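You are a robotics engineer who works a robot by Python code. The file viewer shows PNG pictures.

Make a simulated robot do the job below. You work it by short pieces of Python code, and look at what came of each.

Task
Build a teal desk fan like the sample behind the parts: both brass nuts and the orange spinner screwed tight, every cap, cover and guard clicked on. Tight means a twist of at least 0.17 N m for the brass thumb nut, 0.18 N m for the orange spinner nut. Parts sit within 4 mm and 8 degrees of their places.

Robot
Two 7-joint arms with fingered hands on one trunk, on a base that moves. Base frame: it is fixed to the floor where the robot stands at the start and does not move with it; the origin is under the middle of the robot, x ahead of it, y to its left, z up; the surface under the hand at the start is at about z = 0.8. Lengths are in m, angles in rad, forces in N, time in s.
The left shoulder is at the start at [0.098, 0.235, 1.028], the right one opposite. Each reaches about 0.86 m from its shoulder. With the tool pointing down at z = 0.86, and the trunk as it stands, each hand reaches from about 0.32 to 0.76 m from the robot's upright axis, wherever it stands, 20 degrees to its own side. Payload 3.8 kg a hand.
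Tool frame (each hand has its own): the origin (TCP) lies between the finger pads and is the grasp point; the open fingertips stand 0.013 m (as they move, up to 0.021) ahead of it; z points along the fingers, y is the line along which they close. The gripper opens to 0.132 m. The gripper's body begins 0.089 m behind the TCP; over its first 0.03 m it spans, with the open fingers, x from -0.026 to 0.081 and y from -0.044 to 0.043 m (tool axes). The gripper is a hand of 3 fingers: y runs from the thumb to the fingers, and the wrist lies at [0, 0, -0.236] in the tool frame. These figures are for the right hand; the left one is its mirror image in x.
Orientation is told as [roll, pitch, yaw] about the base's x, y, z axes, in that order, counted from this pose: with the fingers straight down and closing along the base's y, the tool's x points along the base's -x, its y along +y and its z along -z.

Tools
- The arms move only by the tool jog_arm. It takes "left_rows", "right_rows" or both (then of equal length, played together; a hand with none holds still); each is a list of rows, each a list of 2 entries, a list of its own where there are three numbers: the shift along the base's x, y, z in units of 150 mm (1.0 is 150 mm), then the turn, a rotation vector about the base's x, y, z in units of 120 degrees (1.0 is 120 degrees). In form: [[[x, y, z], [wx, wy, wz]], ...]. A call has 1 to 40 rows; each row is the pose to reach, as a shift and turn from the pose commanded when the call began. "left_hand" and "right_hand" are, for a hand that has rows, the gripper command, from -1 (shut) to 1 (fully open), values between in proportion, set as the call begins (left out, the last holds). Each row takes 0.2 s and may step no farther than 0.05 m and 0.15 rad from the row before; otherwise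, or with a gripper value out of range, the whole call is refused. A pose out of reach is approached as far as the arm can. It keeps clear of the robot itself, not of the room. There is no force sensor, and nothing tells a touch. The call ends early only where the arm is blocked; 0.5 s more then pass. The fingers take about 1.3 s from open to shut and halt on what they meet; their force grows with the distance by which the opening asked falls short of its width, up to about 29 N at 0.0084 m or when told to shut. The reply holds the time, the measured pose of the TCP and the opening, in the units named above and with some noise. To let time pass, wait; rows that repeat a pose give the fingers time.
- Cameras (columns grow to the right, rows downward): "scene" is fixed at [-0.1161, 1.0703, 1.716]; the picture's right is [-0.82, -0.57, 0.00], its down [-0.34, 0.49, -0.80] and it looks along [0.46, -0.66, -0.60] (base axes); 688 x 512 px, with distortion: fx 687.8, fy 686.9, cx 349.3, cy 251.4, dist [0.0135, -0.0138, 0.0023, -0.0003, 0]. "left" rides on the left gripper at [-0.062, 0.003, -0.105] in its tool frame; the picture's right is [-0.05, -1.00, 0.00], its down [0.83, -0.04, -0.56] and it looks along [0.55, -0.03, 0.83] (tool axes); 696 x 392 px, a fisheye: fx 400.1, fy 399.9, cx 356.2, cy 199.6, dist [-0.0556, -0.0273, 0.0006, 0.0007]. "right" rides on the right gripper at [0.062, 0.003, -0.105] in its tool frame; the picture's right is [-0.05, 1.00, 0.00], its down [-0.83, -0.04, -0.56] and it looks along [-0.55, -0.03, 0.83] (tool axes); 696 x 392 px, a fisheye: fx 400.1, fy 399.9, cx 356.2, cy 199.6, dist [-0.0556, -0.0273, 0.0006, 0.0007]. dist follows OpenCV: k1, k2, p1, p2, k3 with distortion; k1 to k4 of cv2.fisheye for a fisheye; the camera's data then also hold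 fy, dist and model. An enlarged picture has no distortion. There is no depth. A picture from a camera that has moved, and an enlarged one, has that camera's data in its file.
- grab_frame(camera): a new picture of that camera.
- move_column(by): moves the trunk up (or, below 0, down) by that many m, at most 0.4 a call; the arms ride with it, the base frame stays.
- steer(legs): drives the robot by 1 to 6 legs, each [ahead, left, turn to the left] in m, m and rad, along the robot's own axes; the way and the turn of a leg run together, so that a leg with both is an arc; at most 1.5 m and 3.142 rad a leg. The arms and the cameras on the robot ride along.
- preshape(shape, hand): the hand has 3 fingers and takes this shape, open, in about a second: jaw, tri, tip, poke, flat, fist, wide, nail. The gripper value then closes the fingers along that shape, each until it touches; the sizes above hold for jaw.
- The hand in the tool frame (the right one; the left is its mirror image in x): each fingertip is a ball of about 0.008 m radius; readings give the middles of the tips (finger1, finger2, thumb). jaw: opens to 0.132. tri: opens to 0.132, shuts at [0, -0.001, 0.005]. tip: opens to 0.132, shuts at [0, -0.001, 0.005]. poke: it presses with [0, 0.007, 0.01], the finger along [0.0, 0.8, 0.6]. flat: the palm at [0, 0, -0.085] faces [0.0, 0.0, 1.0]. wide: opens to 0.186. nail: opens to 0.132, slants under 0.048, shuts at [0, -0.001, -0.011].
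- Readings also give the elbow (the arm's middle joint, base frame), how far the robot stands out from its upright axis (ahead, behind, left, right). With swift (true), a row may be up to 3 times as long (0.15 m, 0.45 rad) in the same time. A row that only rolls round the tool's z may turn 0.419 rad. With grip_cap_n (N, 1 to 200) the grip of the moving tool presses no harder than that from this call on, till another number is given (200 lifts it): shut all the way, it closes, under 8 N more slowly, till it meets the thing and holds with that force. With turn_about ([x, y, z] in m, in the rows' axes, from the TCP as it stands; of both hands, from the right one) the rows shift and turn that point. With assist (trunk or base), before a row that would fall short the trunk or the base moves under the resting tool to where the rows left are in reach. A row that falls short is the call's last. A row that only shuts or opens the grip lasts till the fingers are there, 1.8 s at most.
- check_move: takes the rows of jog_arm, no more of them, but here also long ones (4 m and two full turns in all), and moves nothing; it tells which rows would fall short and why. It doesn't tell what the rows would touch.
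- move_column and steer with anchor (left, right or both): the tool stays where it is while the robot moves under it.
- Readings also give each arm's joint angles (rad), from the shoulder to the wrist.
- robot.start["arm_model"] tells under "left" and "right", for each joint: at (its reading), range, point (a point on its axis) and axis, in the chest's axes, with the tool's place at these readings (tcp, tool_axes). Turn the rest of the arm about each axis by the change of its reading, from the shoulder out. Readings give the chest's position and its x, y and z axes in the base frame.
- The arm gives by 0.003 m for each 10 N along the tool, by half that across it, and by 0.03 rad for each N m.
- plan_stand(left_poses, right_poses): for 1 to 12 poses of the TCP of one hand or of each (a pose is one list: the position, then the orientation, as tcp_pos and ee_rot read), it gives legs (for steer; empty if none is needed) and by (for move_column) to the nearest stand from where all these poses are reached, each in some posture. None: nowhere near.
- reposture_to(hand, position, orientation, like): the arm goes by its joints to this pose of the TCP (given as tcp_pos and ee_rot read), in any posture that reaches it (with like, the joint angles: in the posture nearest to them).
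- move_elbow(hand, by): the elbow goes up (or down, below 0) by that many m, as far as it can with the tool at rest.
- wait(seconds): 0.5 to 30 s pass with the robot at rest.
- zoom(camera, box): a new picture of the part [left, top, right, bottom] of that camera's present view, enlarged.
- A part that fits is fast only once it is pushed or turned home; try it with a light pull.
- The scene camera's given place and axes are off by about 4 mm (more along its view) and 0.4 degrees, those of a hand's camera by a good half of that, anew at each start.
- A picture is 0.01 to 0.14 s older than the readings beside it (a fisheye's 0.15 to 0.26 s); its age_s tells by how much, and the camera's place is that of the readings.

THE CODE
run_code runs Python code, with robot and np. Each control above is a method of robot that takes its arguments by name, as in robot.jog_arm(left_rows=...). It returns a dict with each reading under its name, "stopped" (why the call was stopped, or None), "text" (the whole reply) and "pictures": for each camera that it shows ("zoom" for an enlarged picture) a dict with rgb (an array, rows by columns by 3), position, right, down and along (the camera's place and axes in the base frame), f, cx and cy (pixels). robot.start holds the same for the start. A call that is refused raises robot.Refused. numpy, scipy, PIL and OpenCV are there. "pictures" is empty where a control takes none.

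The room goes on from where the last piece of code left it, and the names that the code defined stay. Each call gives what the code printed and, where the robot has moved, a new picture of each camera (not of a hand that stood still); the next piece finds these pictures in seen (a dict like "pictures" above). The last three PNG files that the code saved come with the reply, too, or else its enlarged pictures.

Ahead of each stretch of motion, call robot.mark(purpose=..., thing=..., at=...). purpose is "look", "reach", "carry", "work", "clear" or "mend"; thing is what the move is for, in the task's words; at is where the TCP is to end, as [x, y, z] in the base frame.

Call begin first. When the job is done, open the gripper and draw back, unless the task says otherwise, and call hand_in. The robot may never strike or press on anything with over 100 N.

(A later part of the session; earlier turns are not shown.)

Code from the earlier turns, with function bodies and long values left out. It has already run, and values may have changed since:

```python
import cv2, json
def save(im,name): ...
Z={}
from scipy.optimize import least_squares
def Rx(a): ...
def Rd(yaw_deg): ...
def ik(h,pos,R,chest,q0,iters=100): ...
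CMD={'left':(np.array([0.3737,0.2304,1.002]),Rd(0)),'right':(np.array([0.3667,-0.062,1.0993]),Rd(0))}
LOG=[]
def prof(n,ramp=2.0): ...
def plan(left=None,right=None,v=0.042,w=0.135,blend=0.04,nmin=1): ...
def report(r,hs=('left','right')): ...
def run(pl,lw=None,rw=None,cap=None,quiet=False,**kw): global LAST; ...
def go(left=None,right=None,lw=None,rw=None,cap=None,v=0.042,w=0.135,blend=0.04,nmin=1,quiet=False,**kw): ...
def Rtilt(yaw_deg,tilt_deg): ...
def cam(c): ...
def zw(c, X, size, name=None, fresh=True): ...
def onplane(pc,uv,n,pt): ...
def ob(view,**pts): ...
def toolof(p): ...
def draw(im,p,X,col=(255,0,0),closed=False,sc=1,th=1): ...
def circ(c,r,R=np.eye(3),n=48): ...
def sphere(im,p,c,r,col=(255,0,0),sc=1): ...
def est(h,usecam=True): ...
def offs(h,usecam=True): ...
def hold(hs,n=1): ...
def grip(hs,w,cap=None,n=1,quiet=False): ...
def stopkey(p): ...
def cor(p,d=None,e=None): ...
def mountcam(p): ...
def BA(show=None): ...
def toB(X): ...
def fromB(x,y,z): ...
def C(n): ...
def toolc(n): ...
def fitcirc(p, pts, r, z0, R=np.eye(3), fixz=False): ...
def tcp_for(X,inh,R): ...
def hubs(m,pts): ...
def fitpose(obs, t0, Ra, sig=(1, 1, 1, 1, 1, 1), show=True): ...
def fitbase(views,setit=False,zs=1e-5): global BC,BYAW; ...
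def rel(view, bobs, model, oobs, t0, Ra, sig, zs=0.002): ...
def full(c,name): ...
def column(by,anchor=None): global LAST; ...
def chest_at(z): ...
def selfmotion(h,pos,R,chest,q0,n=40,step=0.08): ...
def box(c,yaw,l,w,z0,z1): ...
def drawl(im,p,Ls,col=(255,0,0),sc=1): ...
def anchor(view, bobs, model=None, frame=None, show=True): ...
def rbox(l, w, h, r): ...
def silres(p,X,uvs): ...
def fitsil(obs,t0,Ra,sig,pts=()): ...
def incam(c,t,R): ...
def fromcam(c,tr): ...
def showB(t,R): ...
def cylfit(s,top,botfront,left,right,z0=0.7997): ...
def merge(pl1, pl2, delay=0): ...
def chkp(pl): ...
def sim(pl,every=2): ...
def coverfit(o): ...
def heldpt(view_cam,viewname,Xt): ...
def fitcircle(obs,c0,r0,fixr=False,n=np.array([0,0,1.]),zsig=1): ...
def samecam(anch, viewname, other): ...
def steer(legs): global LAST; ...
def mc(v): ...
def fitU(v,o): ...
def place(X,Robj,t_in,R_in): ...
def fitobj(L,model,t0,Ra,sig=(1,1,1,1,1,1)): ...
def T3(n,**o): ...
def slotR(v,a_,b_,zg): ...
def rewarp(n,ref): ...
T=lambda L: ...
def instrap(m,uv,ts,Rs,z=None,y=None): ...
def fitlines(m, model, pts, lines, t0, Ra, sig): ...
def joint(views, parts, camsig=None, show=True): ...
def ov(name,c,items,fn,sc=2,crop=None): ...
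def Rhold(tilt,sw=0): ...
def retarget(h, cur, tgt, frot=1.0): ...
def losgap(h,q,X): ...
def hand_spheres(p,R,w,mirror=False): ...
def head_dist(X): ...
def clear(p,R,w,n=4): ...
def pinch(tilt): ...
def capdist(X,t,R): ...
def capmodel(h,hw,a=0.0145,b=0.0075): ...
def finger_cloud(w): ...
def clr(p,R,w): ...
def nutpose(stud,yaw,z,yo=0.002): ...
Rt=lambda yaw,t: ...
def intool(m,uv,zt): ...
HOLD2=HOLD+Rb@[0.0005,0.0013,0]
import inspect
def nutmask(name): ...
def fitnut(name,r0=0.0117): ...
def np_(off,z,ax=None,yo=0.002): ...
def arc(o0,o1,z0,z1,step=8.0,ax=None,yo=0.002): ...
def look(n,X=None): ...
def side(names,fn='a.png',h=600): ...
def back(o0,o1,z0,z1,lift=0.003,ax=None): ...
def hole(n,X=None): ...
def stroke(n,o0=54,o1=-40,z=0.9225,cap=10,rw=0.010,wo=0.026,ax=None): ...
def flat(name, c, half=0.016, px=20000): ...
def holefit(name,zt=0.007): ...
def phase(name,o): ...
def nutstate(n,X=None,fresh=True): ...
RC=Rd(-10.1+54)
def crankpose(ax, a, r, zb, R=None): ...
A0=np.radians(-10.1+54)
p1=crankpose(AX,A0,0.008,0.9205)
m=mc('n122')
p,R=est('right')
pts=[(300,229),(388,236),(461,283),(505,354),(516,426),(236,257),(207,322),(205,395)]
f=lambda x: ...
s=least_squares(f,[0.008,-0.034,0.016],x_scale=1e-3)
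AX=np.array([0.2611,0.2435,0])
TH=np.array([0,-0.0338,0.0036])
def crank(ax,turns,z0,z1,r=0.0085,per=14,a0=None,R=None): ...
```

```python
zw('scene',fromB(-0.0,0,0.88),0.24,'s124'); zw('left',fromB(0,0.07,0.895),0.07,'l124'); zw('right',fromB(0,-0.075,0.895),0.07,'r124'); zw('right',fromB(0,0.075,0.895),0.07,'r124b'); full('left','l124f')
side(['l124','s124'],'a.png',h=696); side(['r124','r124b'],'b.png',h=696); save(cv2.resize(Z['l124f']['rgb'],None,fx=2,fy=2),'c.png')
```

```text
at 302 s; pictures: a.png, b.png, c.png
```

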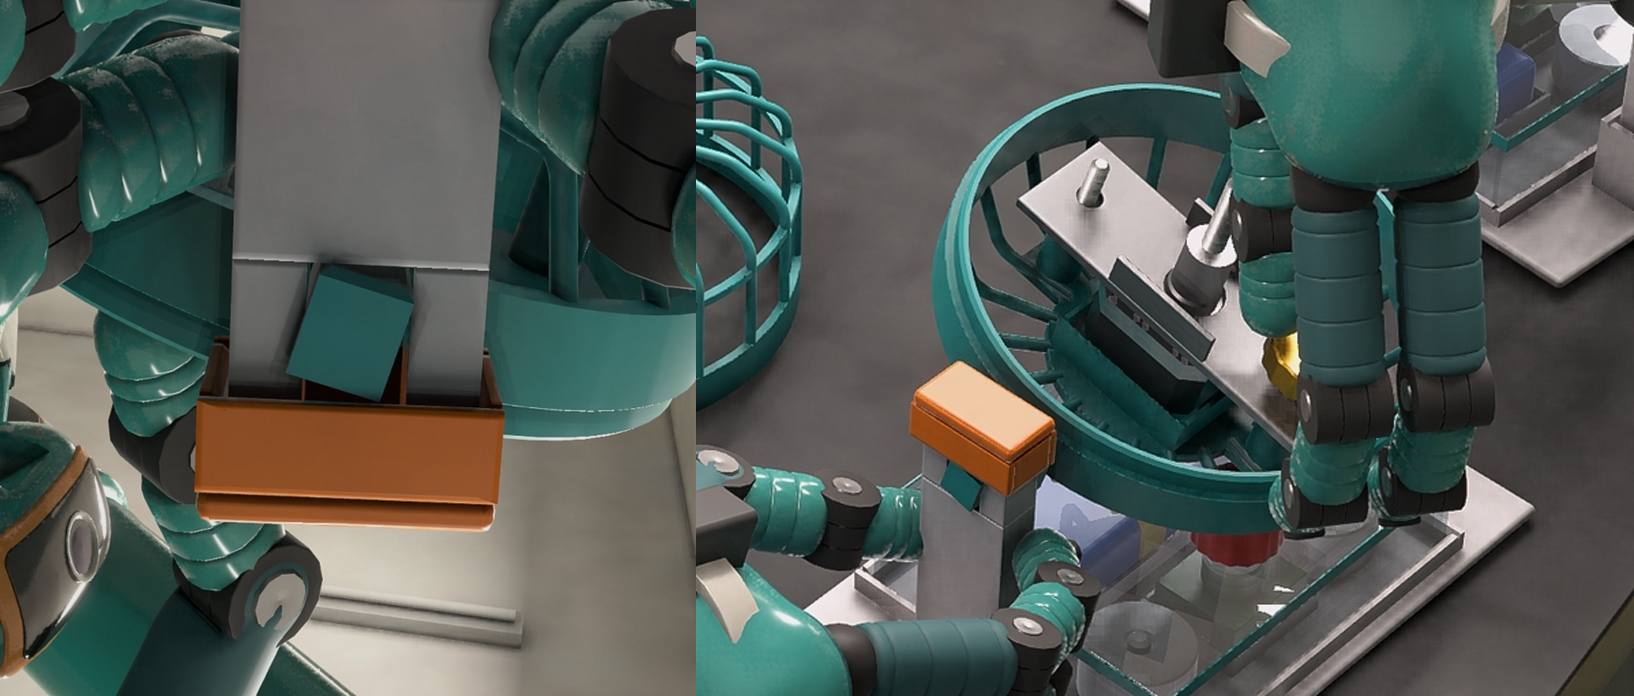

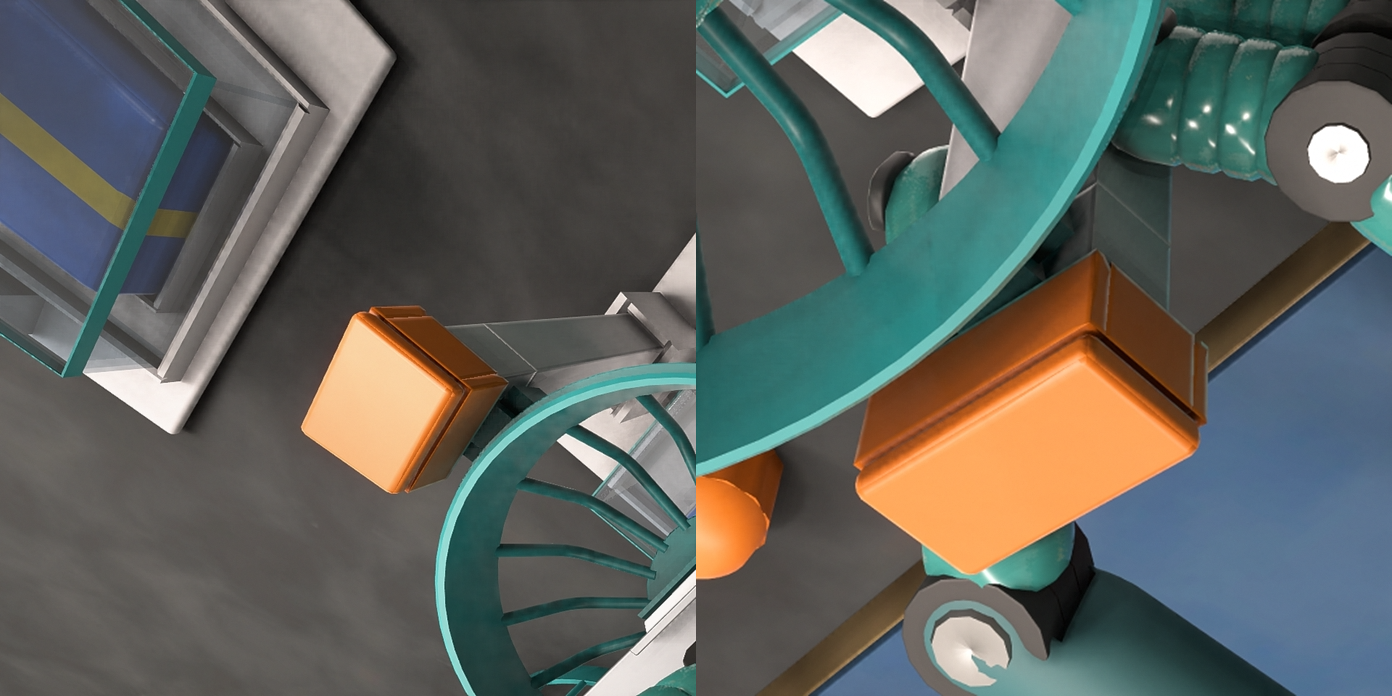

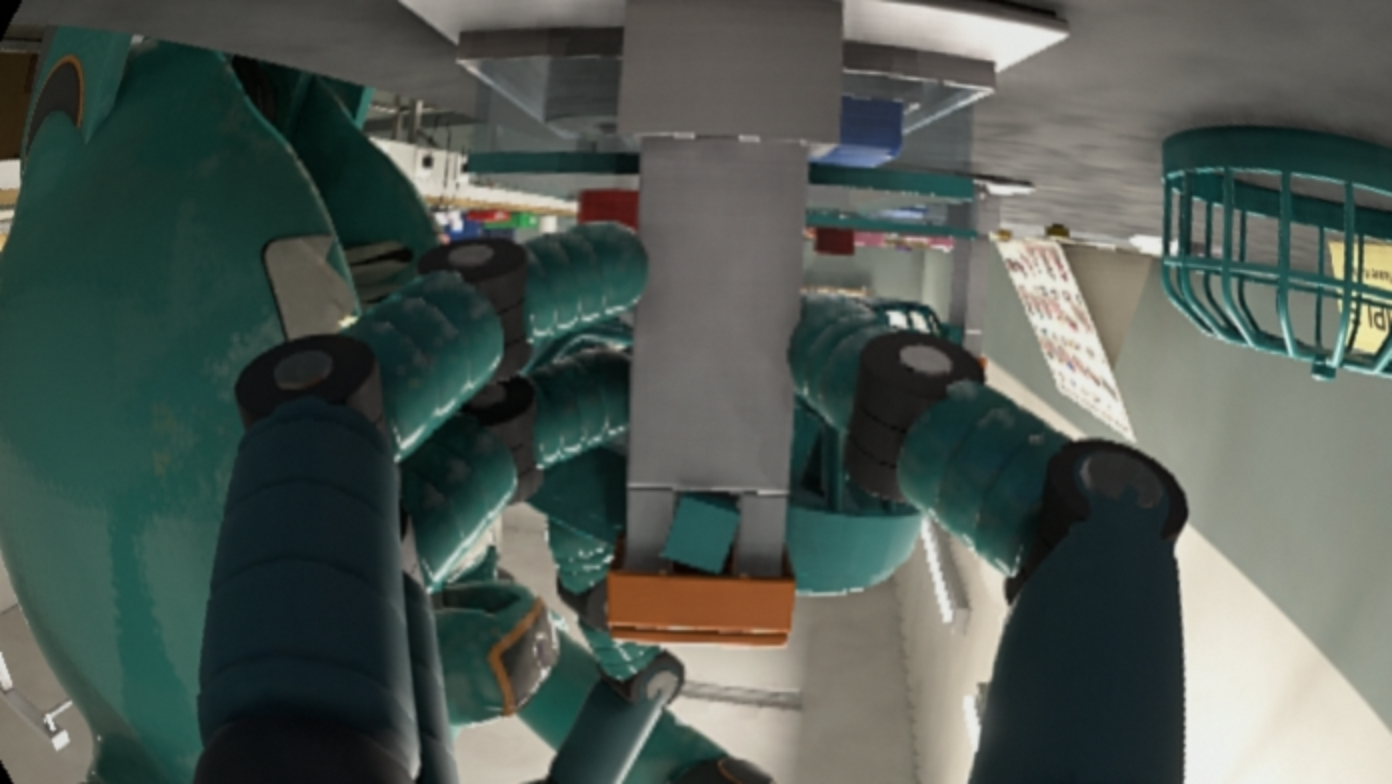

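```python
r=robot.wait(seconds=0.5); LAST=r; report(r)
zw('scene',fromB(-0.0,0,0.91),0.13,'s125'); zw('left',fromB(0,0.08,0.895),0.04,'l125')
side(['l125','s125'],'a.png',h=696)
print(robot.start['arm_model']['right'])
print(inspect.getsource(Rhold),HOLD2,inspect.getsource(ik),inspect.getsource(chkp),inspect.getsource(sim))
```

```text
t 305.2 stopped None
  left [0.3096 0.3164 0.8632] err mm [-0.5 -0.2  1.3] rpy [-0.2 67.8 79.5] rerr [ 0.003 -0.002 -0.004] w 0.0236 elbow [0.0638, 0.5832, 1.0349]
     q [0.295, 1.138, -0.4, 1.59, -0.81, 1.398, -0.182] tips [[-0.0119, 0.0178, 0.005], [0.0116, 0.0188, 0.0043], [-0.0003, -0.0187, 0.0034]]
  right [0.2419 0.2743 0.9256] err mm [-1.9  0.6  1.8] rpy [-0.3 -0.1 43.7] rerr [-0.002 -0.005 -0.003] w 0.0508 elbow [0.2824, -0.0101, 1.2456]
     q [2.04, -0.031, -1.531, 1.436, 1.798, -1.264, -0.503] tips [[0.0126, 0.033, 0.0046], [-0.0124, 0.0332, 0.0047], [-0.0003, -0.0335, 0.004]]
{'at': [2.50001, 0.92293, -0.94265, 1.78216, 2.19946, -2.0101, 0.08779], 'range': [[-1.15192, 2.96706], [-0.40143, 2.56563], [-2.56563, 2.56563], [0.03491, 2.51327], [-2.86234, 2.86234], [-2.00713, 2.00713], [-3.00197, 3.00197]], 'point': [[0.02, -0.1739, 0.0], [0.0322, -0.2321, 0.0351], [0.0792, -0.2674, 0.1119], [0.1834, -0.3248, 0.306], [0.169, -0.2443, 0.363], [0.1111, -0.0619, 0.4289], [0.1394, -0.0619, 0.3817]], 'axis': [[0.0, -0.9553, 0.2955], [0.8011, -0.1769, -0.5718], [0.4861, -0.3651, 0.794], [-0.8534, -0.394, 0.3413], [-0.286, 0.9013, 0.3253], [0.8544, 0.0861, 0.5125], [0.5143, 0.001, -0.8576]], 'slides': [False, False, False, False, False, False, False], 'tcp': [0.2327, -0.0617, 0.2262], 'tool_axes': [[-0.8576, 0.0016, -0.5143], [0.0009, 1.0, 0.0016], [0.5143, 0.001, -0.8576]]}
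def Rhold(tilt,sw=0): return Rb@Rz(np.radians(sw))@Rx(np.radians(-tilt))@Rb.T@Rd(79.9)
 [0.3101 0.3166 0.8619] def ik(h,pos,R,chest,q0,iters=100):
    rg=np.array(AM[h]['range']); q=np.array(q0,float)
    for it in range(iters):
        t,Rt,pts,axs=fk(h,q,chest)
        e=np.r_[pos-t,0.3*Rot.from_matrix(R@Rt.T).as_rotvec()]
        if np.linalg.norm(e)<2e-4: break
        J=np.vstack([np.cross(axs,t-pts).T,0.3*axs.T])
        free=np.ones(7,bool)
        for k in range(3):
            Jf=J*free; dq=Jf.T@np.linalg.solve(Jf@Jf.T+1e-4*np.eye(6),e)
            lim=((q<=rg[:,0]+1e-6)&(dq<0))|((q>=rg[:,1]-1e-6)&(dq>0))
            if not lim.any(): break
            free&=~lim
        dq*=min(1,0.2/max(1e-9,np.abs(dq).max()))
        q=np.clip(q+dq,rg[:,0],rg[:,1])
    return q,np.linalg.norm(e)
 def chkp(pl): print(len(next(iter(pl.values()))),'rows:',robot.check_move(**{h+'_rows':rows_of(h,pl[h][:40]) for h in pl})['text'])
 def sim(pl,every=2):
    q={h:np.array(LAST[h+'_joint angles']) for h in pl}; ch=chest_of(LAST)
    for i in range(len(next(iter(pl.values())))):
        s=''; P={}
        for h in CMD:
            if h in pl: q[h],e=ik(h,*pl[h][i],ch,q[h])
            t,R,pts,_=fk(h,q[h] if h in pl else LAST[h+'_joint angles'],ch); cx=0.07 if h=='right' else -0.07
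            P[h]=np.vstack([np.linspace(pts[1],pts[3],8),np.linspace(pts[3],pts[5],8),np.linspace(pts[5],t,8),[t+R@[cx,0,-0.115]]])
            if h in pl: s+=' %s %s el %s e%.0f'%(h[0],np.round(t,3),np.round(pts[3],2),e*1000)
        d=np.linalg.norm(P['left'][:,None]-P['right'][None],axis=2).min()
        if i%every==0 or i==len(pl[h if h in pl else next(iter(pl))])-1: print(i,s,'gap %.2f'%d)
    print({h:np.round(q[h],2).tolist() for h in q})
at 306 s; pictures: scene, a.png
```

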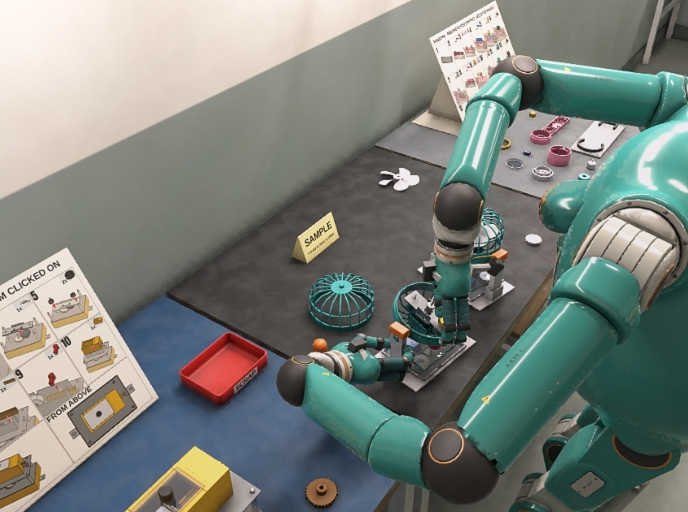

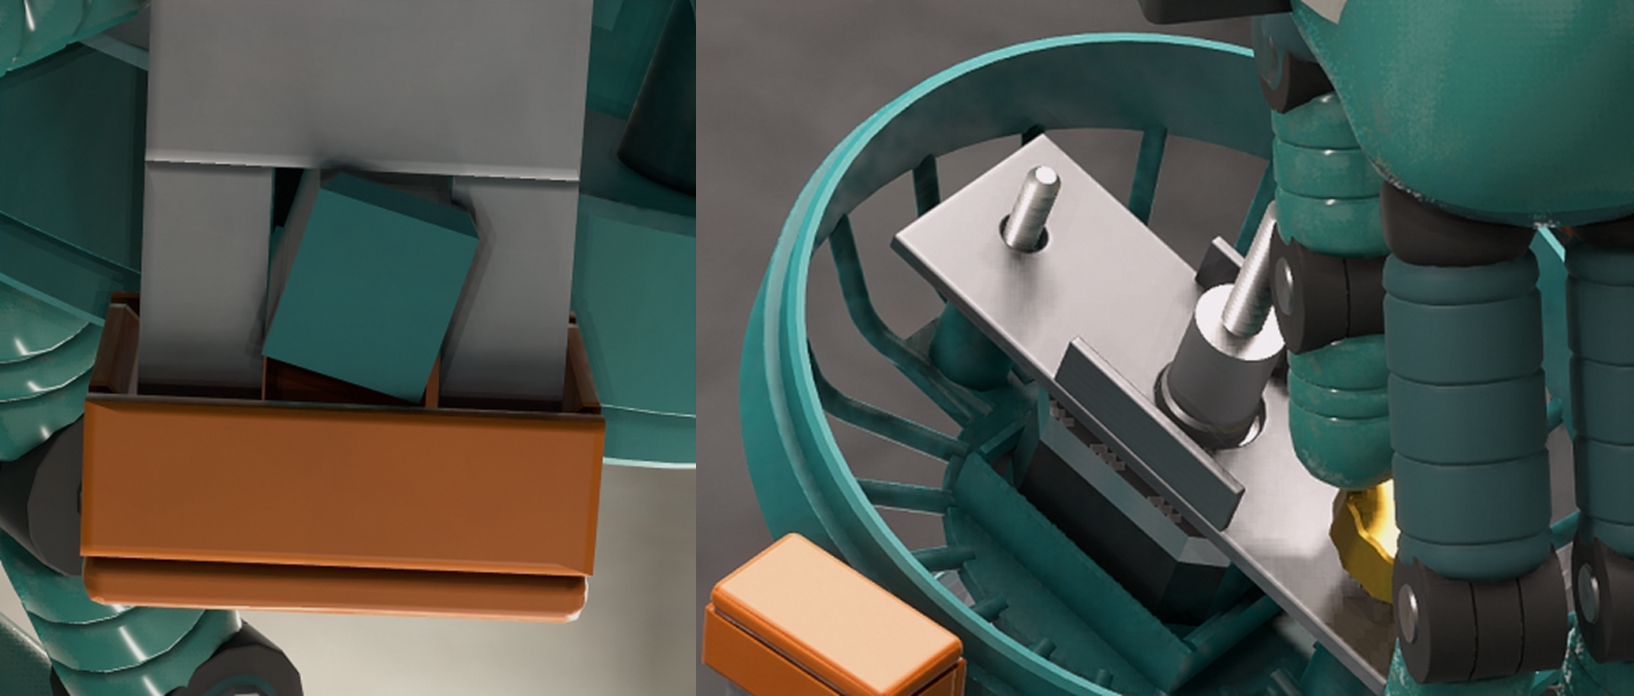

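```python
def lippose(az,sw,w,dz=0,tilt=72,back=0.006,hc=(0,-0.001)):
    R=Rhold(tilt,sw); y=w/2+0.008; fD=np.interp(w,[0,0.023,0.046,0.088],[0.024,0.033,0.042,0.057])
    a=np.array([-0.012,y,0.005]); d=np.array([-0.012,fD,-0.015]); c=a+(d-a)/np.linalg.norm(d-a)*back
    X=fromB(hc[0]+0.059*np.cos(np.radians(az)),hc[1]+0.059*np.sin(np.radians(az)),0.9088+0.0083/np.sin(np.radians(tilt))+dz)
    return X-R@c,R
LA=lippose(32,-30,0.046); print(LA, toB(LA[0]), clr(*LA,0.046))
pL,RL=CMD['left']
wp=[(pL-RL[:,2]*0.040+[0,0,0.004],RL),(fromB(0.05,0.105,0.935),Rhold(70,-14)),(LA[0]+[0,0,0.022],LA[1])]
pl=plan(left=wp,v=0.03,blend=0.025)
sim(pl,2); chkp(pl)
print([clr(p,R,0.046) for p,R in pl['left']])
print([np.round(toB(p+R@[-0.07,0,-0.11]),3).tolist() for p,R in pl['left']])
```

```text
(array([0.3732, 0.232 , 0.9289]), array([[-0.199 , -0.7649, -0.6126],
       [-0.2364,  0.6442, -0.7274],
       [ 0.9511,  0.0001, -0.309 ]])) [0.0774 0.0099 0.9289] (np.float64(-0.6), 'f-tip', 'lip')
0  l [0.311 0.323 0.865] el [0.07 0.59 1.03] e0 gap 0.10
2  l [0.331 0.346 0.898] el [0.09 0.58 1.05] e0 gap 0.12
4  l [0.363 0.318 0.936] el [0.16 0.55 1.05] e0 gap 0.13
6  l [0.37  0.261 0.946] el [0.21 0.51 1.04] e0 gap 0.13
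8  l [0.373 0.232 0.951] el [0.23 0.49 1.04] e0 gap 0.14
{'left': [0.92, 0.83, -0.63, 1.21, -0.84, 1.89, -0.1]}
9 rows: every row is in reach
left fingertips at the last pose, as now bent (base frame): [[0.358, 0.243, 0.938], [0.353, 0.238, 0.961], [0.385, 0.217, 0.951]]
[(np.float64(17.1), 'f+tip', 'ring'), (np.float64(14.5), 'f+tip', 'capL'), (np.float64(15.6), 'f+nail', 'capL'), (np.float64(18.4), 'f+nail', 'capL'), (np.float64(12.1), 'f-nail', 'capL'), (np.float64(11.8), 'f-nail', 'capL'), (np.float64(16.5), 'f-nail', 'lip'), (np.float64(20.0), 'f-tip', 'lip'), (np.float64(21.2), 'f-tip', 'lip')]
[[0.0, 0.217, 0.842], [0.002, 0.236, 0.853], [0.026, 0.242, 0.873], [0.057, 0.235, 0.892], [0.087, 0.215, 0.907], [0.106, 0.184, 0.912], [0.123, 0.152, 0.915], [0.136, 0.128, 0.917], [0.141, 0.119, 0.918]]
at 309 s; pictures: scene
```

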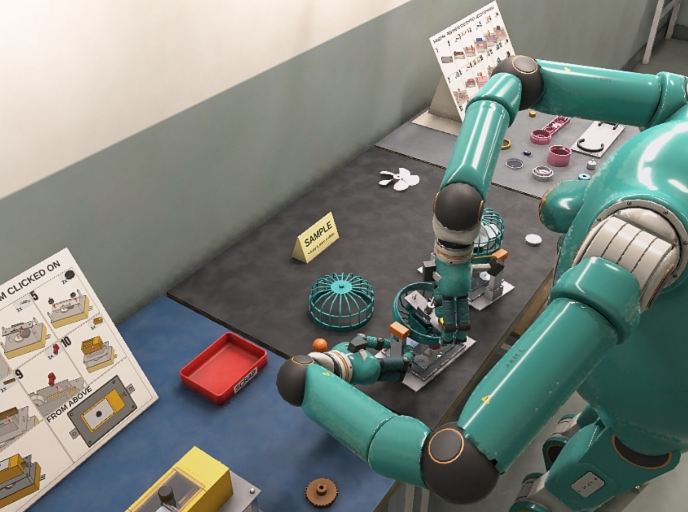

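```python
robot.mark(purpose='mend',thing='rear guard',at=(LA[0]+[0,0,0.022]).tolist())
pl=plan(left=wp,right=[crankpose(AX,A0,0.0085,0.9225)],v=0.03,blend=0.025)
n=len(pl['left']); pr=plan(right=[crankpose(AX,A0,0.0085,0.9225)],nmin=3)['right']; pl['right']=pr+[pr[-1]]*(n-len(pr))
r=run(pl,lw=0.046,cap=40)
zw('scene',fromB(0.02,0,0.91),0.17,'s126'); zw('left',fromB(0.05,0.03,0.92),0.09,'l126')
side(['l126','s126'],'a.png',h=696)
```

```text
t 311.9 stopped None
  left [0.3732 0.2294 0.9539] err mm [ 0.  -2.6  3. ] rpy [-0.9 71.9 49.2] rerr [-0.002 -0.005  0.002] w 0.0462 elbow [0.2302, 0.4879, 1.043]
     q [0.932, 0.838, -0.66, 1.208, -0.82, 1.874, -0.117] tips [[-0.0124, 0.0316, 0.0051], [0.0112, 0.031, 0.0047], [-0.0001, -0.0321, 0.0037]]
  right [0.2416 0.2735 0.9346] err mm [-2.2 -0.2  0.5] rpy [-0.1  0.  43.7] rerr [-0.001 -0.001 -0.003] w 0.0501 elbow [0.2874, -0.0099, 1.2496]
     q [2.042, -0.023, -1.515, 1.433, 1.808, -1.276, -0.513] tips [[0.0126, 0.033, 0.0046], [-0.0124, 0.0332, 0.0047], [-0.0003, -0.0335, 0.004]]
at 312 s; pictures: scene, right, left, a.png
```

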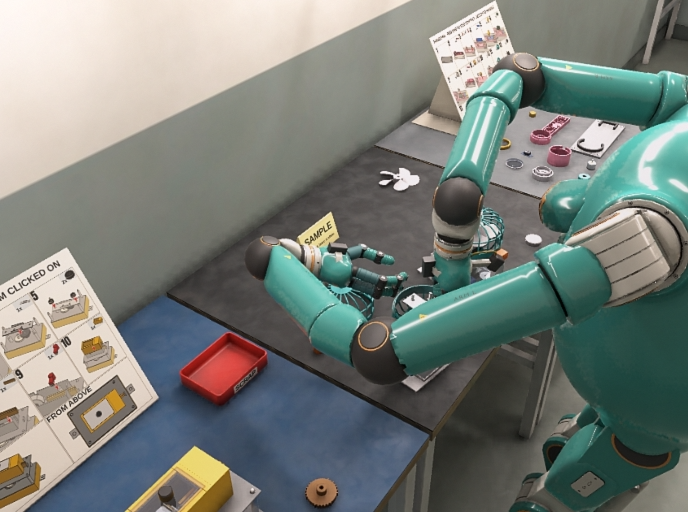

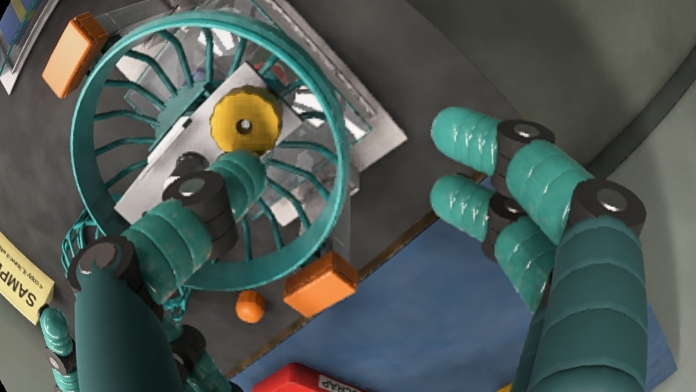

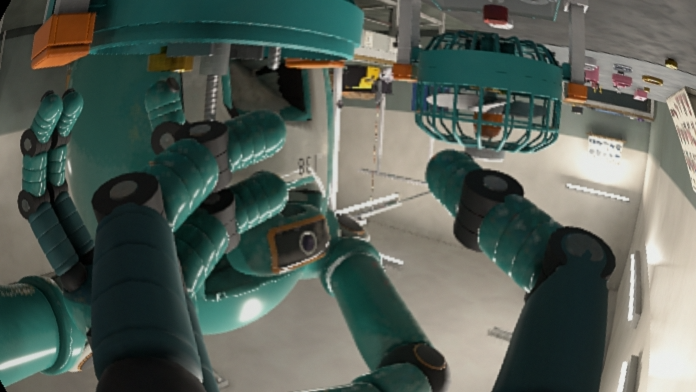

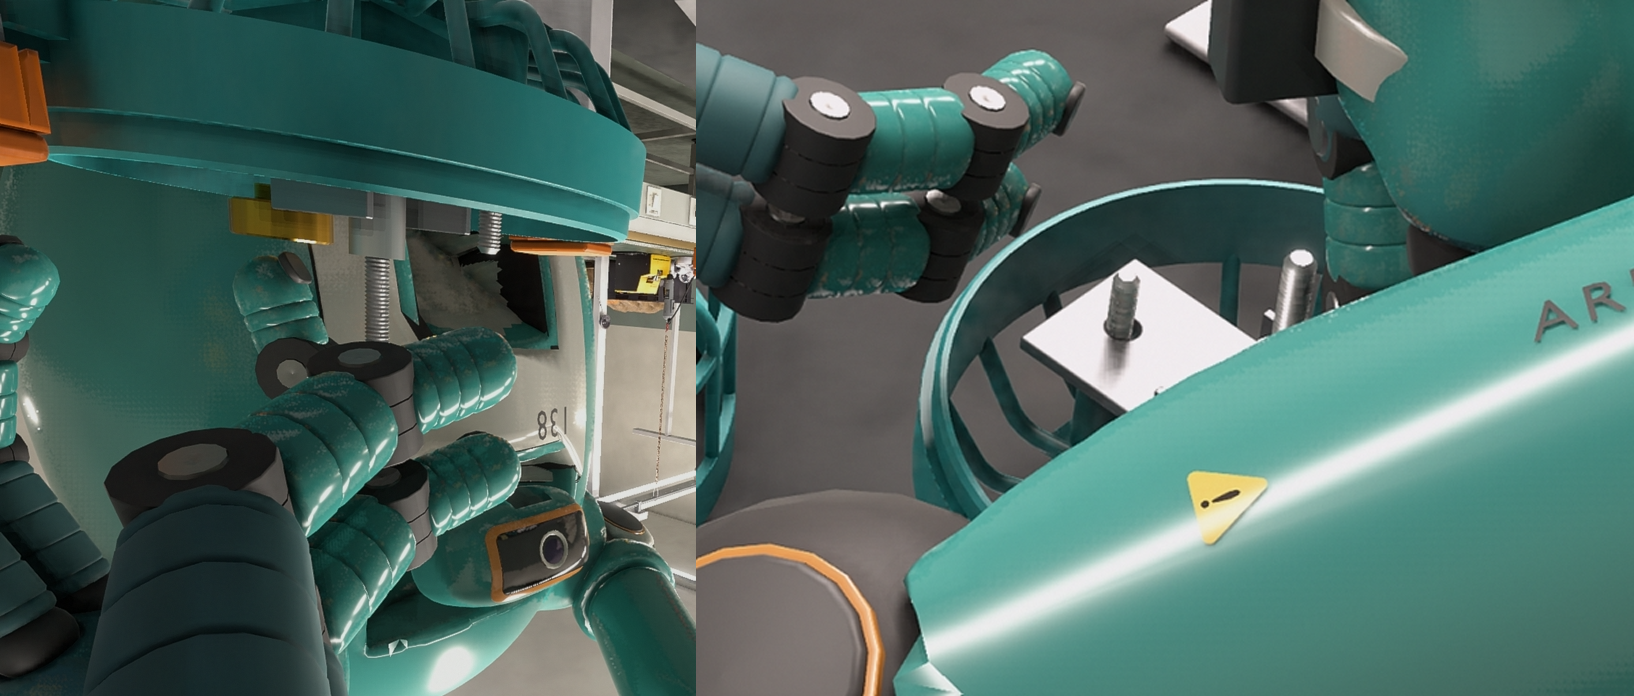

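```python
zw('left',fromB(-0.018,0,0.91),0.085,'l126n'); zw('right',fromB(-0.036,-0.0005,0.9145),0.05,'n126')
robot.mark(purpose='reach',thing='rear guard',at=LA[0].tolist())
LAc=(LA[0]+[0,0.001,-0.002],LA[1])
r=go(left=[LAc],right=[crankpose(AX,A0,0.0085,0.9175)],v=0.008)
zw('scene',fromB(0.03,0.01,0.91),0.10,'s127'); zw('left',fromB(0.03,0.02,0.915),0.09,'l127'); zw('right',fromB(-0.036,-0.0005,0.9145),0.05,'n127')
side(['l127','s127'],'a.png',h=696); side(['l126n','n127'],'b.png',h=696)
```

```text
t 313.5 stopped None
  left [0.3718 0.2315 0.9283] err mm [-1.4 -1.5  1.4] rpy [-0.1 72.  49.8] rerr [ 0.    -0.001 -0.001] w 0.0465 elbow [0.2274, 0.481, 1.0339]
     q [0.916, 0.812, -0.681, 1.155, -0.855, 1.88, -0.176] tips [[-0.0124, 0.0316, 0.0051], [0.0112, 0.031, 0.0047], [-0.0001, -0.0321, 0.0037]]
  right [0.2436 0.2735 0.9313] err mm [-0.2 -0.2  2.2] rpy [-0.3 -0.3 43.7] rerr [-0.    -0.007 -0.003] w 0.051 elbow [0.2861, -0.0103, 1.2473]
     q [2.04, -0.024, -1.52, 1.435, 1.801, -1.274, -0.51] tips [[0.0126, 0.033, 0.0046], [-0.0124, 0.0332, 0.0047], [-0.0001, -0.035, 0.0045]]
at 313 s; pictures: scene, left, a.png, b.png
```

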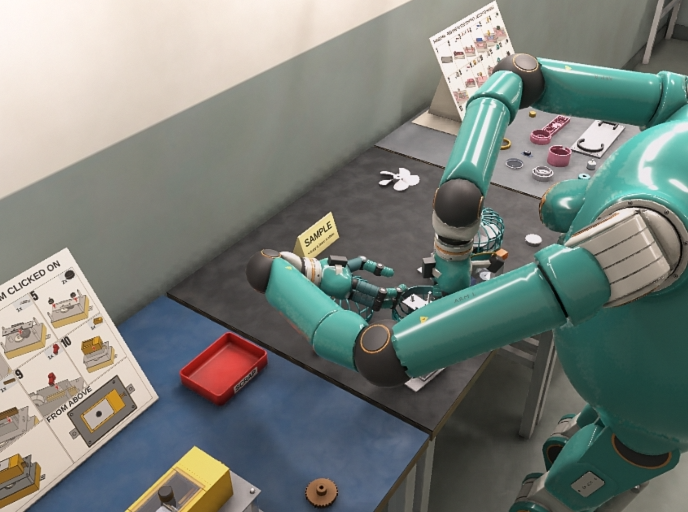

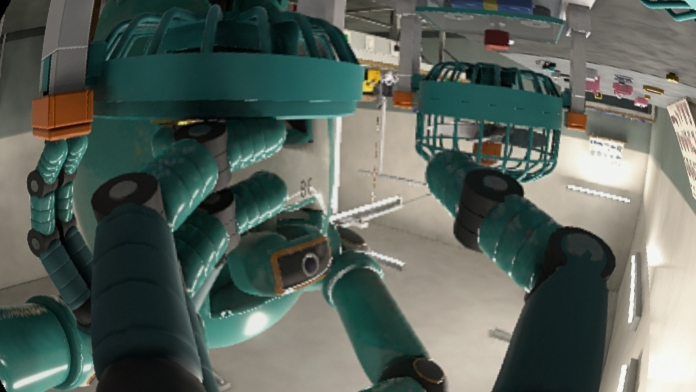

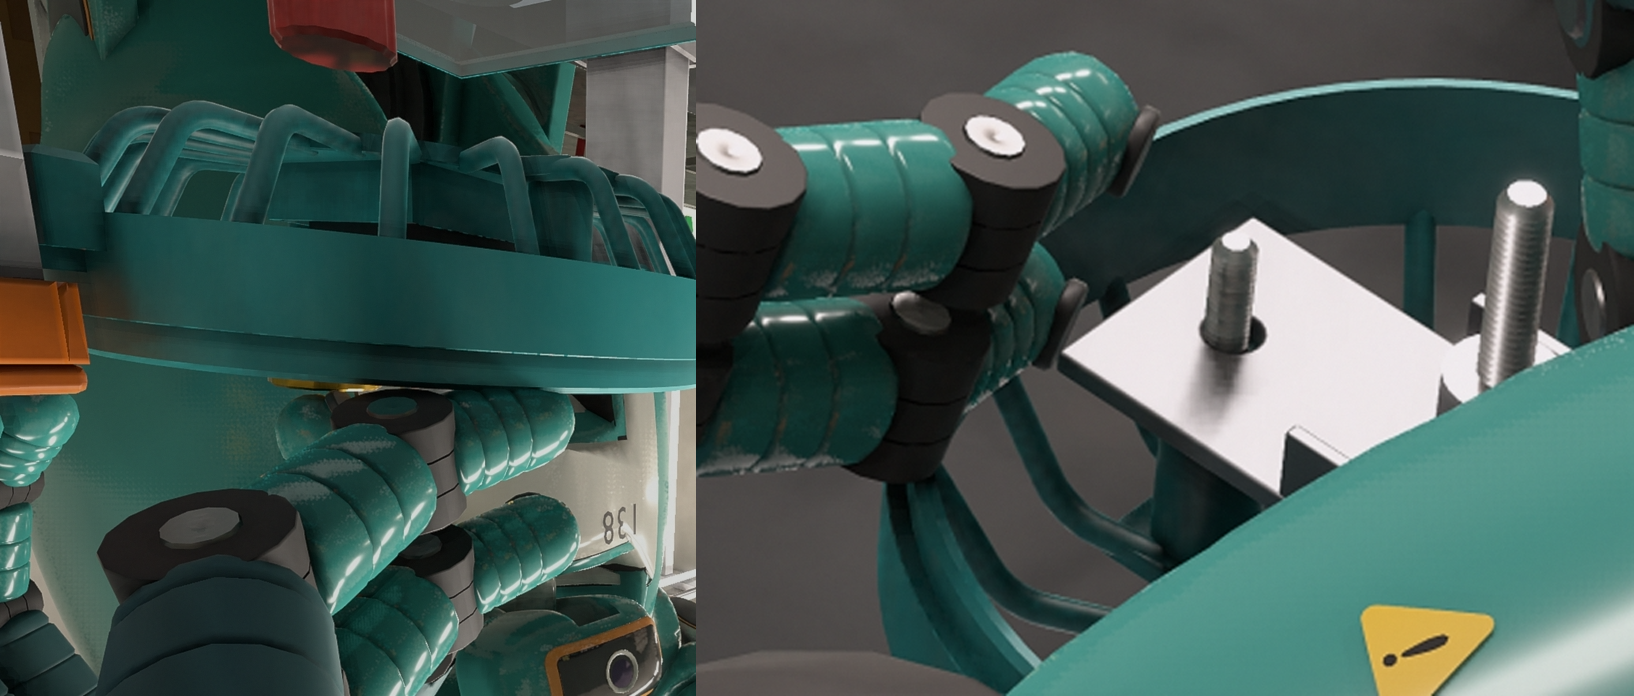

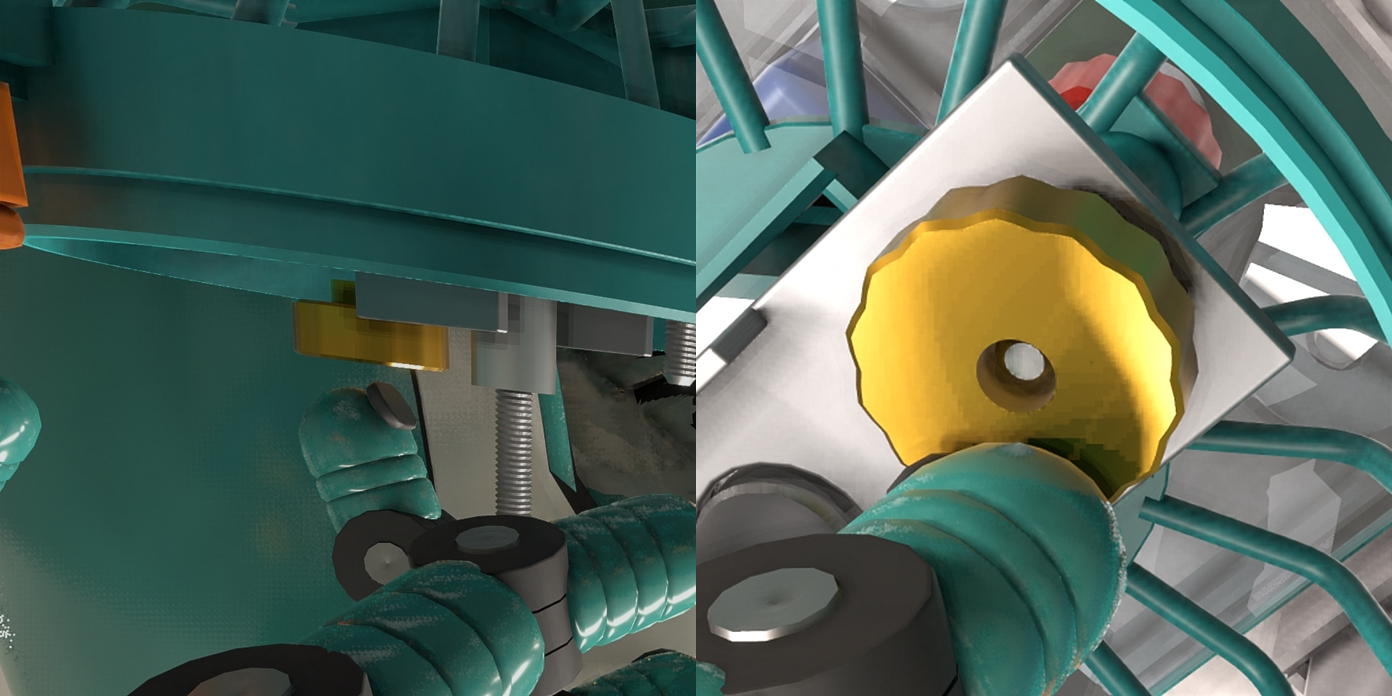

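```python
def Rcr(off,t):
    R=Rd(-10.1+off); return R@Rx(np.radians(t))
RC=Rcr(54,18); print(RC[:,2],Rd(43.9)[:,1])
if RC[:,2]@Rd(43.9)[:,1]>0: RC=Rcr(54,-18); print('flip')
print([clr(crankpose(fromB(-0.036,-0.001,0),a,0.0085,0.911)[0],RC,0.05) for a in np.radians(np.arange(0,360,45))])
pl=plan(right=[crankpose(AX,A0,0.008,0.921,Rcr(54,6)),crankpose(AX,A0,0.008,0.919)],v=0.01,w=0.1,blend=0.002)
sim(pl,2); chkp(pl)
```

```text
[ 0.2143 -0.2227 -0.9511] [-0.6934  0.7206  0.    ]
[(np.float64(8.9), 'thtip', 'strap'), (np.float64(8.9), 'thtip', 'strap'), (np.float64(8.9), 'thtip', 'strap'), (np.float64(8.9), 'thtip', 'lip'), (np.float64(7.9), 'thtip', 'lip'), (np.float64(8.9), 'thtip', 'strap'), (np.float64(8.9), 'thtip', 'strap'), (np.float64(8.9), 'thtip', 'strap')]
0  r [0.244 0.274 0.929] el [ 0.28 -0.01  1.25] e0 gap 0.13
2  r [0.243 0.273 0.927] el [0.26 0.02 1.25] e0 gap 0.13
4  r [0.244 0.273 0.921] el [0.24 0.05 1.25] e0 gap 0.11
5  r [0.244 0.273 0.92 ] el [0.24 0.05 1.25] e0 gap 0.11
{'right': [2.17, -0.24, -1.6, 1.26, 1.79, -1.44, -0.47]}
6 rows: every row is in reach
right fingertips at the last pose, as now bent (base frame): [[0.213, 0.285, 0.905], [0.23, 0.302, 0.905], [0.266, 0.247, 0.927]]
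at 313 s; pictures: scene
```

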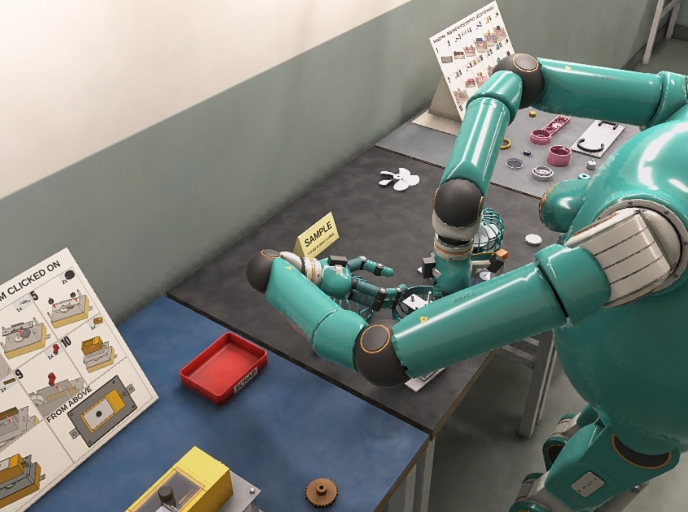

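```python
RC=Rcr(54,16)
robot.mark(purpose='reach',thing='brass thumb nut',at=crankpose(AX,A0,0.008,0.918)[0].tolist())
r=go(right=[crankpose(AX,A0,0.008,0.9215,Rcr(54,6)),crankpose(AX,A0,0.008,0.918)],v=0.01,w=0.1,blend=0.002)
report(r,['left'])
zw('left',fromB(-0.036,0,0.92),0.06,'l128'); zw('right',fromB(-0.036,-0.0005,0.9145),0.05,'n128')
side(['l128','n128'],'a.png',h=696)
```

```text
t 314.8 stopped None
  right [0.2416 0.2725 0.9208] err mm [-2.  -0.7  0.7] rpy [-16.    0.1  43.9] rerr [-0.001  0.001 -0.   ] w 0.0511 elbow [0.245, 0.0409, 1.2504]
     q [2.15, -0.211, -1.581, 1.285, 1.787, -1.429, -0.464] tips [[0.0126, 0.033, 0.0046], [-0.0124, 0.0332, 0.0047], [0.0002, -0.0337, 0.0038]]
t 314.8 stopped None
  left [0.3718 0.2318 0.9279] err mm [-1.4 -1.2  1. ] rpy [-0.5 71.9 49.6] rerr [-0.    -0.003  0.002] w 0.0465 elbow [0.2274, 0.481, 1.0339]
     q [0.915, 0.812, -0.679, 1.157, -0.857, 1.878, -0.178] tips [[-0.0124, 0.0316, 0.0051], [0.0112, 0.031, 0.0047], [-0.0001, -0.0321, 0.0037]]
at 315 s; pictures: scene, right, a.png
```

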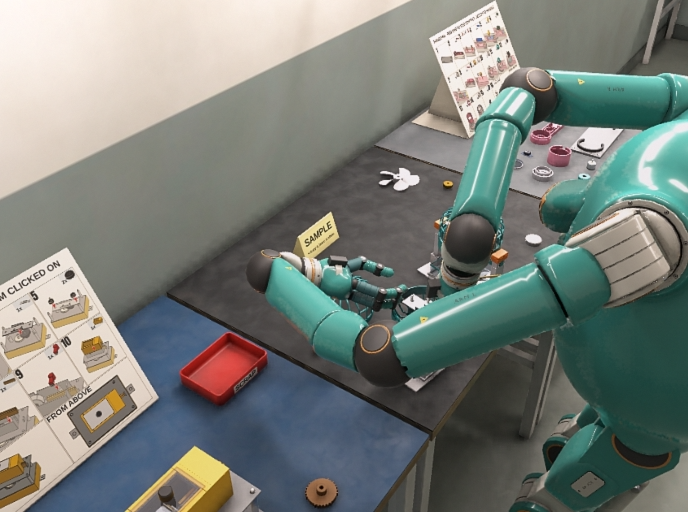

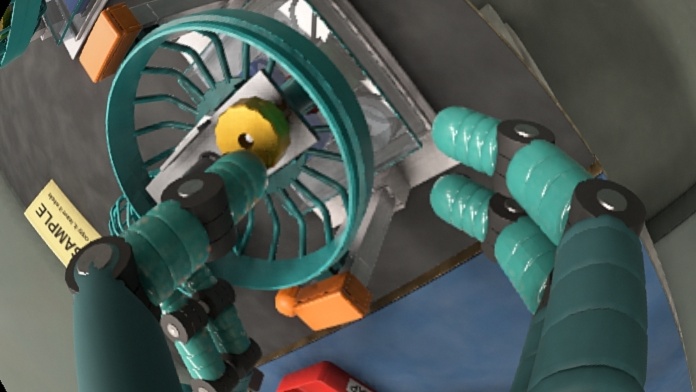

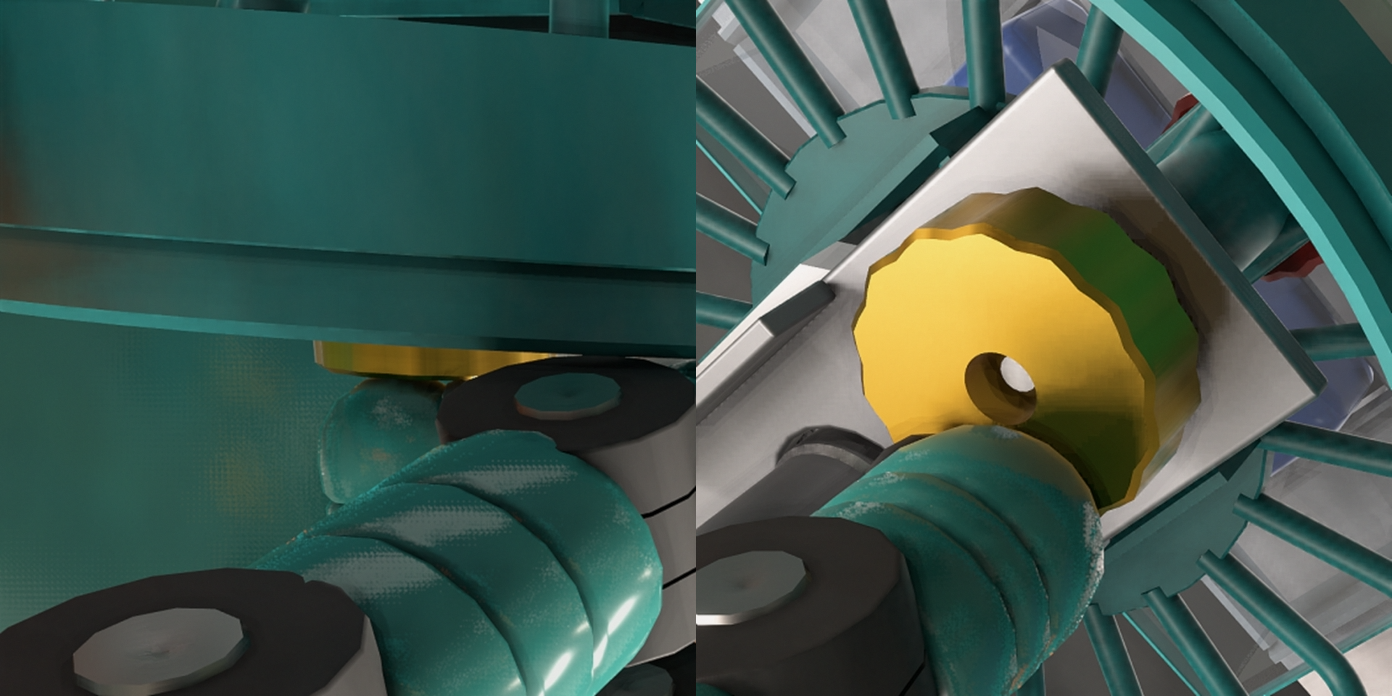

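```python
m=mc('n128'); upT=RC.T@[0,0,1]; B=TH-upT*0.008
x=onplane(m,(305,388),upT,B); d=RC@(x-TH); print('hole from ball',d, 'axis in cmd space',CMD['right'][0]+RC@x)
AXc=CMD['right'][0]+RC@x
robot.mark(purpose='work',thing='brass thumb nut',at=crankpose(AX,A0,0.008,0.9135)[0].tolist())
if np.linalg.norm(AXc[:2]-AX[:2])<0.003:
    AX=(AX+AXc)/2; AX[2]=0
    r=run({'right':[crankpose(AX,A0,0.008,0.9160),crankpose(AX,A0,0.008,0.9143)]+crank(AX,1,0.9143,0.9135,r=0.008)})
    report(r,['left'])
    zw('left',fromB(-0.036,0,0.92),0.06,'l129'); zw('right',fromB(-0.036,-0.0005,0.9145),0.05,'n129')
    side(['l129','n129'],'a.png',h=696)
```

```text
hole from ball [-0.0066 -0.007  -0.008 ] axis in cmd space [0.2602 0.2421 0.918 ]
t 318.7 stopped None
  right [0.243  0.2678 0.9182] err mm [-0.2 -4.7  2.6] rpy [-17.   -0.1  43.4] rerr [-0.011 -0.012 -0.009] w 0.0497 elbow [0.2452, 0.0426, 1.2494]
     q [2.154, -0.213, -1.595, 1.292, 1.785, -1.428, -0.45] tips [[0.0126, 0.033, 0.0046], [-0.0124, 0.0332, 0.0047], [-0.0006, -0.0327, 0.0044]]
t 318.7 stopped None
  left [0.3703 0.2321 0.9269] err mm [-2.9 -0.9  0. ] rpy [ 0.5 71.9 50.5] rerr [0.003 0.001 0.004] w 0.0466 elbow [0.2274, 0.481, 1.0339]
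     q [0.915, 0.812, -0.682, 1.154, -0.857, 1.881, -0.176] tips [[-0.0124, 0.0316, 0.0051], [0.0112, 0.031, 0.0047], [-0.0001, -0.0321, 0.0037]]
at 319 s; pictures: scene, right, a.png
```

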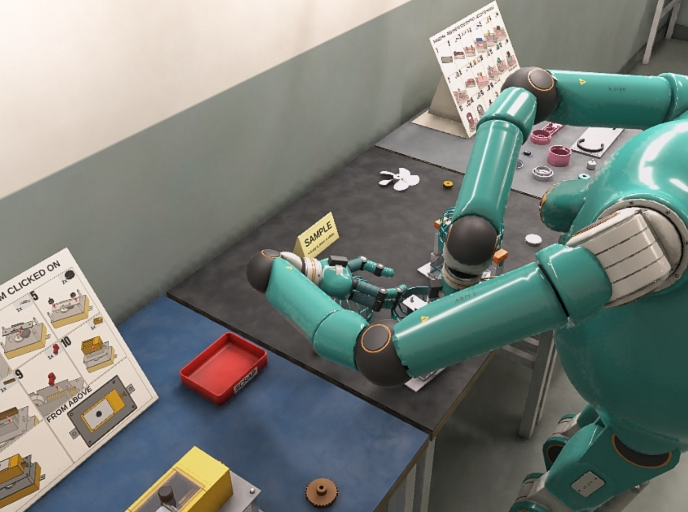

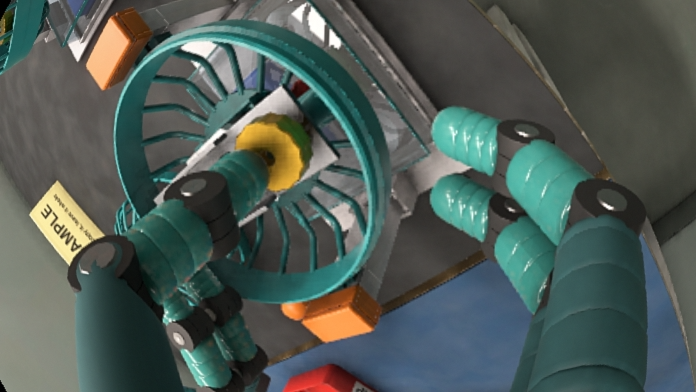

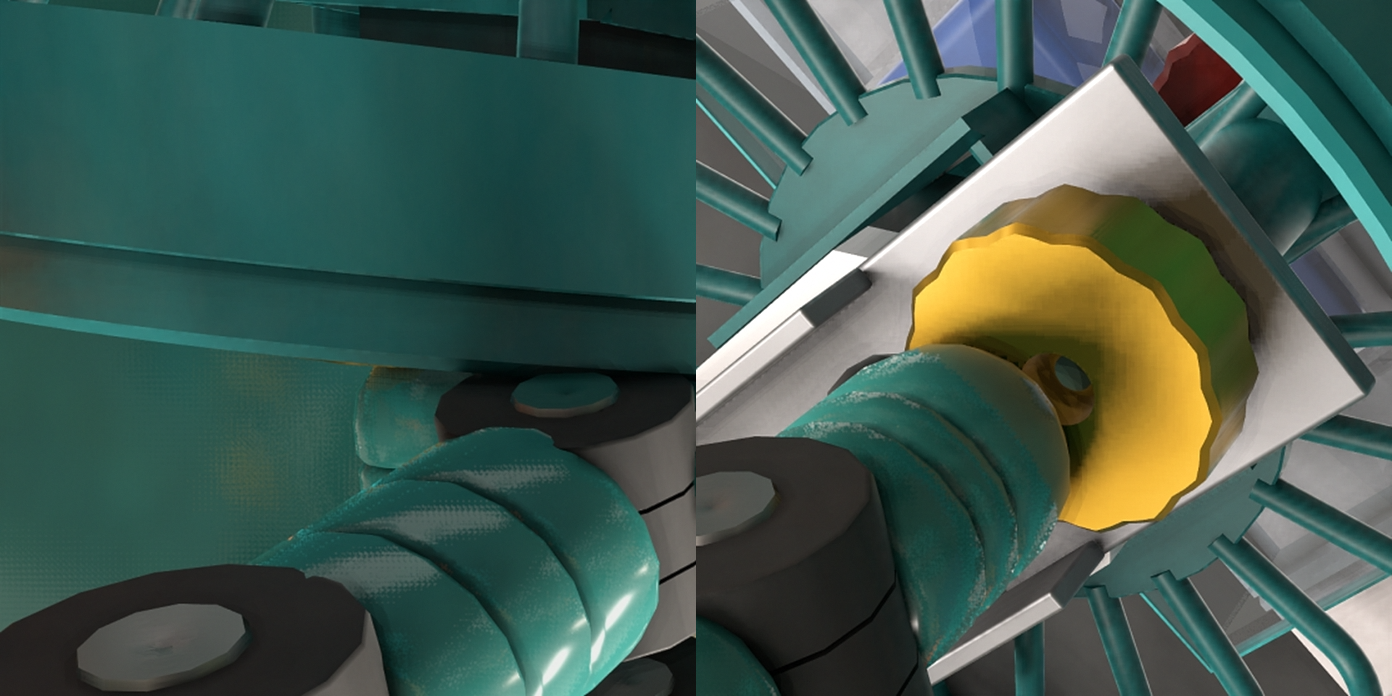

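```python
zw('scene',fromB(0.03,0.01,0.91),0.10,'s129')
def cmp(n1,n2,fn='a.png',sc=2):
    a=cv2.cvtColor(Z[n1]['rgb'],cv2.COLOR_RGB2GRAY); b=cv2.cvtColor(Z[n2]['rgb'],cv2.COLOR_RGB2GRAY)
    save(cv2.resize(np.dstack([a,b,b]),None,fx=sc,fy=sc),fn)
cmp('s127','s129')
zw('right',fromB(-0.036,-0.0005,0.9145),0.05,'n129b'); full('right','r129f'); zw('scene',fromB(-0.04,0.07,0.80),0.14,'s129b')
side(['n129b','s129b'],'b.png',h=696)
print(est('right')[0]-CMD['right'][0], est('left')[0]-CMD['left'][0])
for L,c in LOG[-5:]: print(L['t'],L['chest position'],L['chest axes'],L['robot x, y, heading'])
```

```text
[-0.0004 -0.0051  0.0023] [-0.002  -0.0019 -0.0001]
296.4 [-0.0291, 0.0585, 1.1764] [[0.9874, 0.0001, -0.158], [-0.0001, 1.0, 0.0001], [0.158, -0.0001, 0.9874]] [-0.0176, 0.0609, 0.001]
311.9 [-0.0317, 0.0589, 1.1785] [[0.988, 0.0, -0.1542], [0.0, 1.0, -0.0001], [0.1542, 0.0001, 0.988]] [-0.0176, 0.0609, 0.001]
313.5 [-0.0317, 0.0587, 1.1785] [[0.988, 0.0, -0.1544], [0.0, 1.0, 0.0001], [0.1544, -0.0001, 0.988]] [-0.0175, 0.0609, 0.001]
314.8 [-0.0317, 0.0588, 1.1784] [[0.988, 0.0, -0.1547], [0.0, 1.0, 0.0], [0.1547, 0.0, 0.988]] [-0.0176, 0.0609, 0.001]
318.7 [-0.0318, 0.0569, 1.1773] [[0.9883, 0.0001, -0.1526], [0.0, 1.0, 0.0008], [0.1526, -0.0008, 0.9883]] [-0.0176, 0.0609, 0.001]
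at 319 s; pictures: a.png, b.png
```

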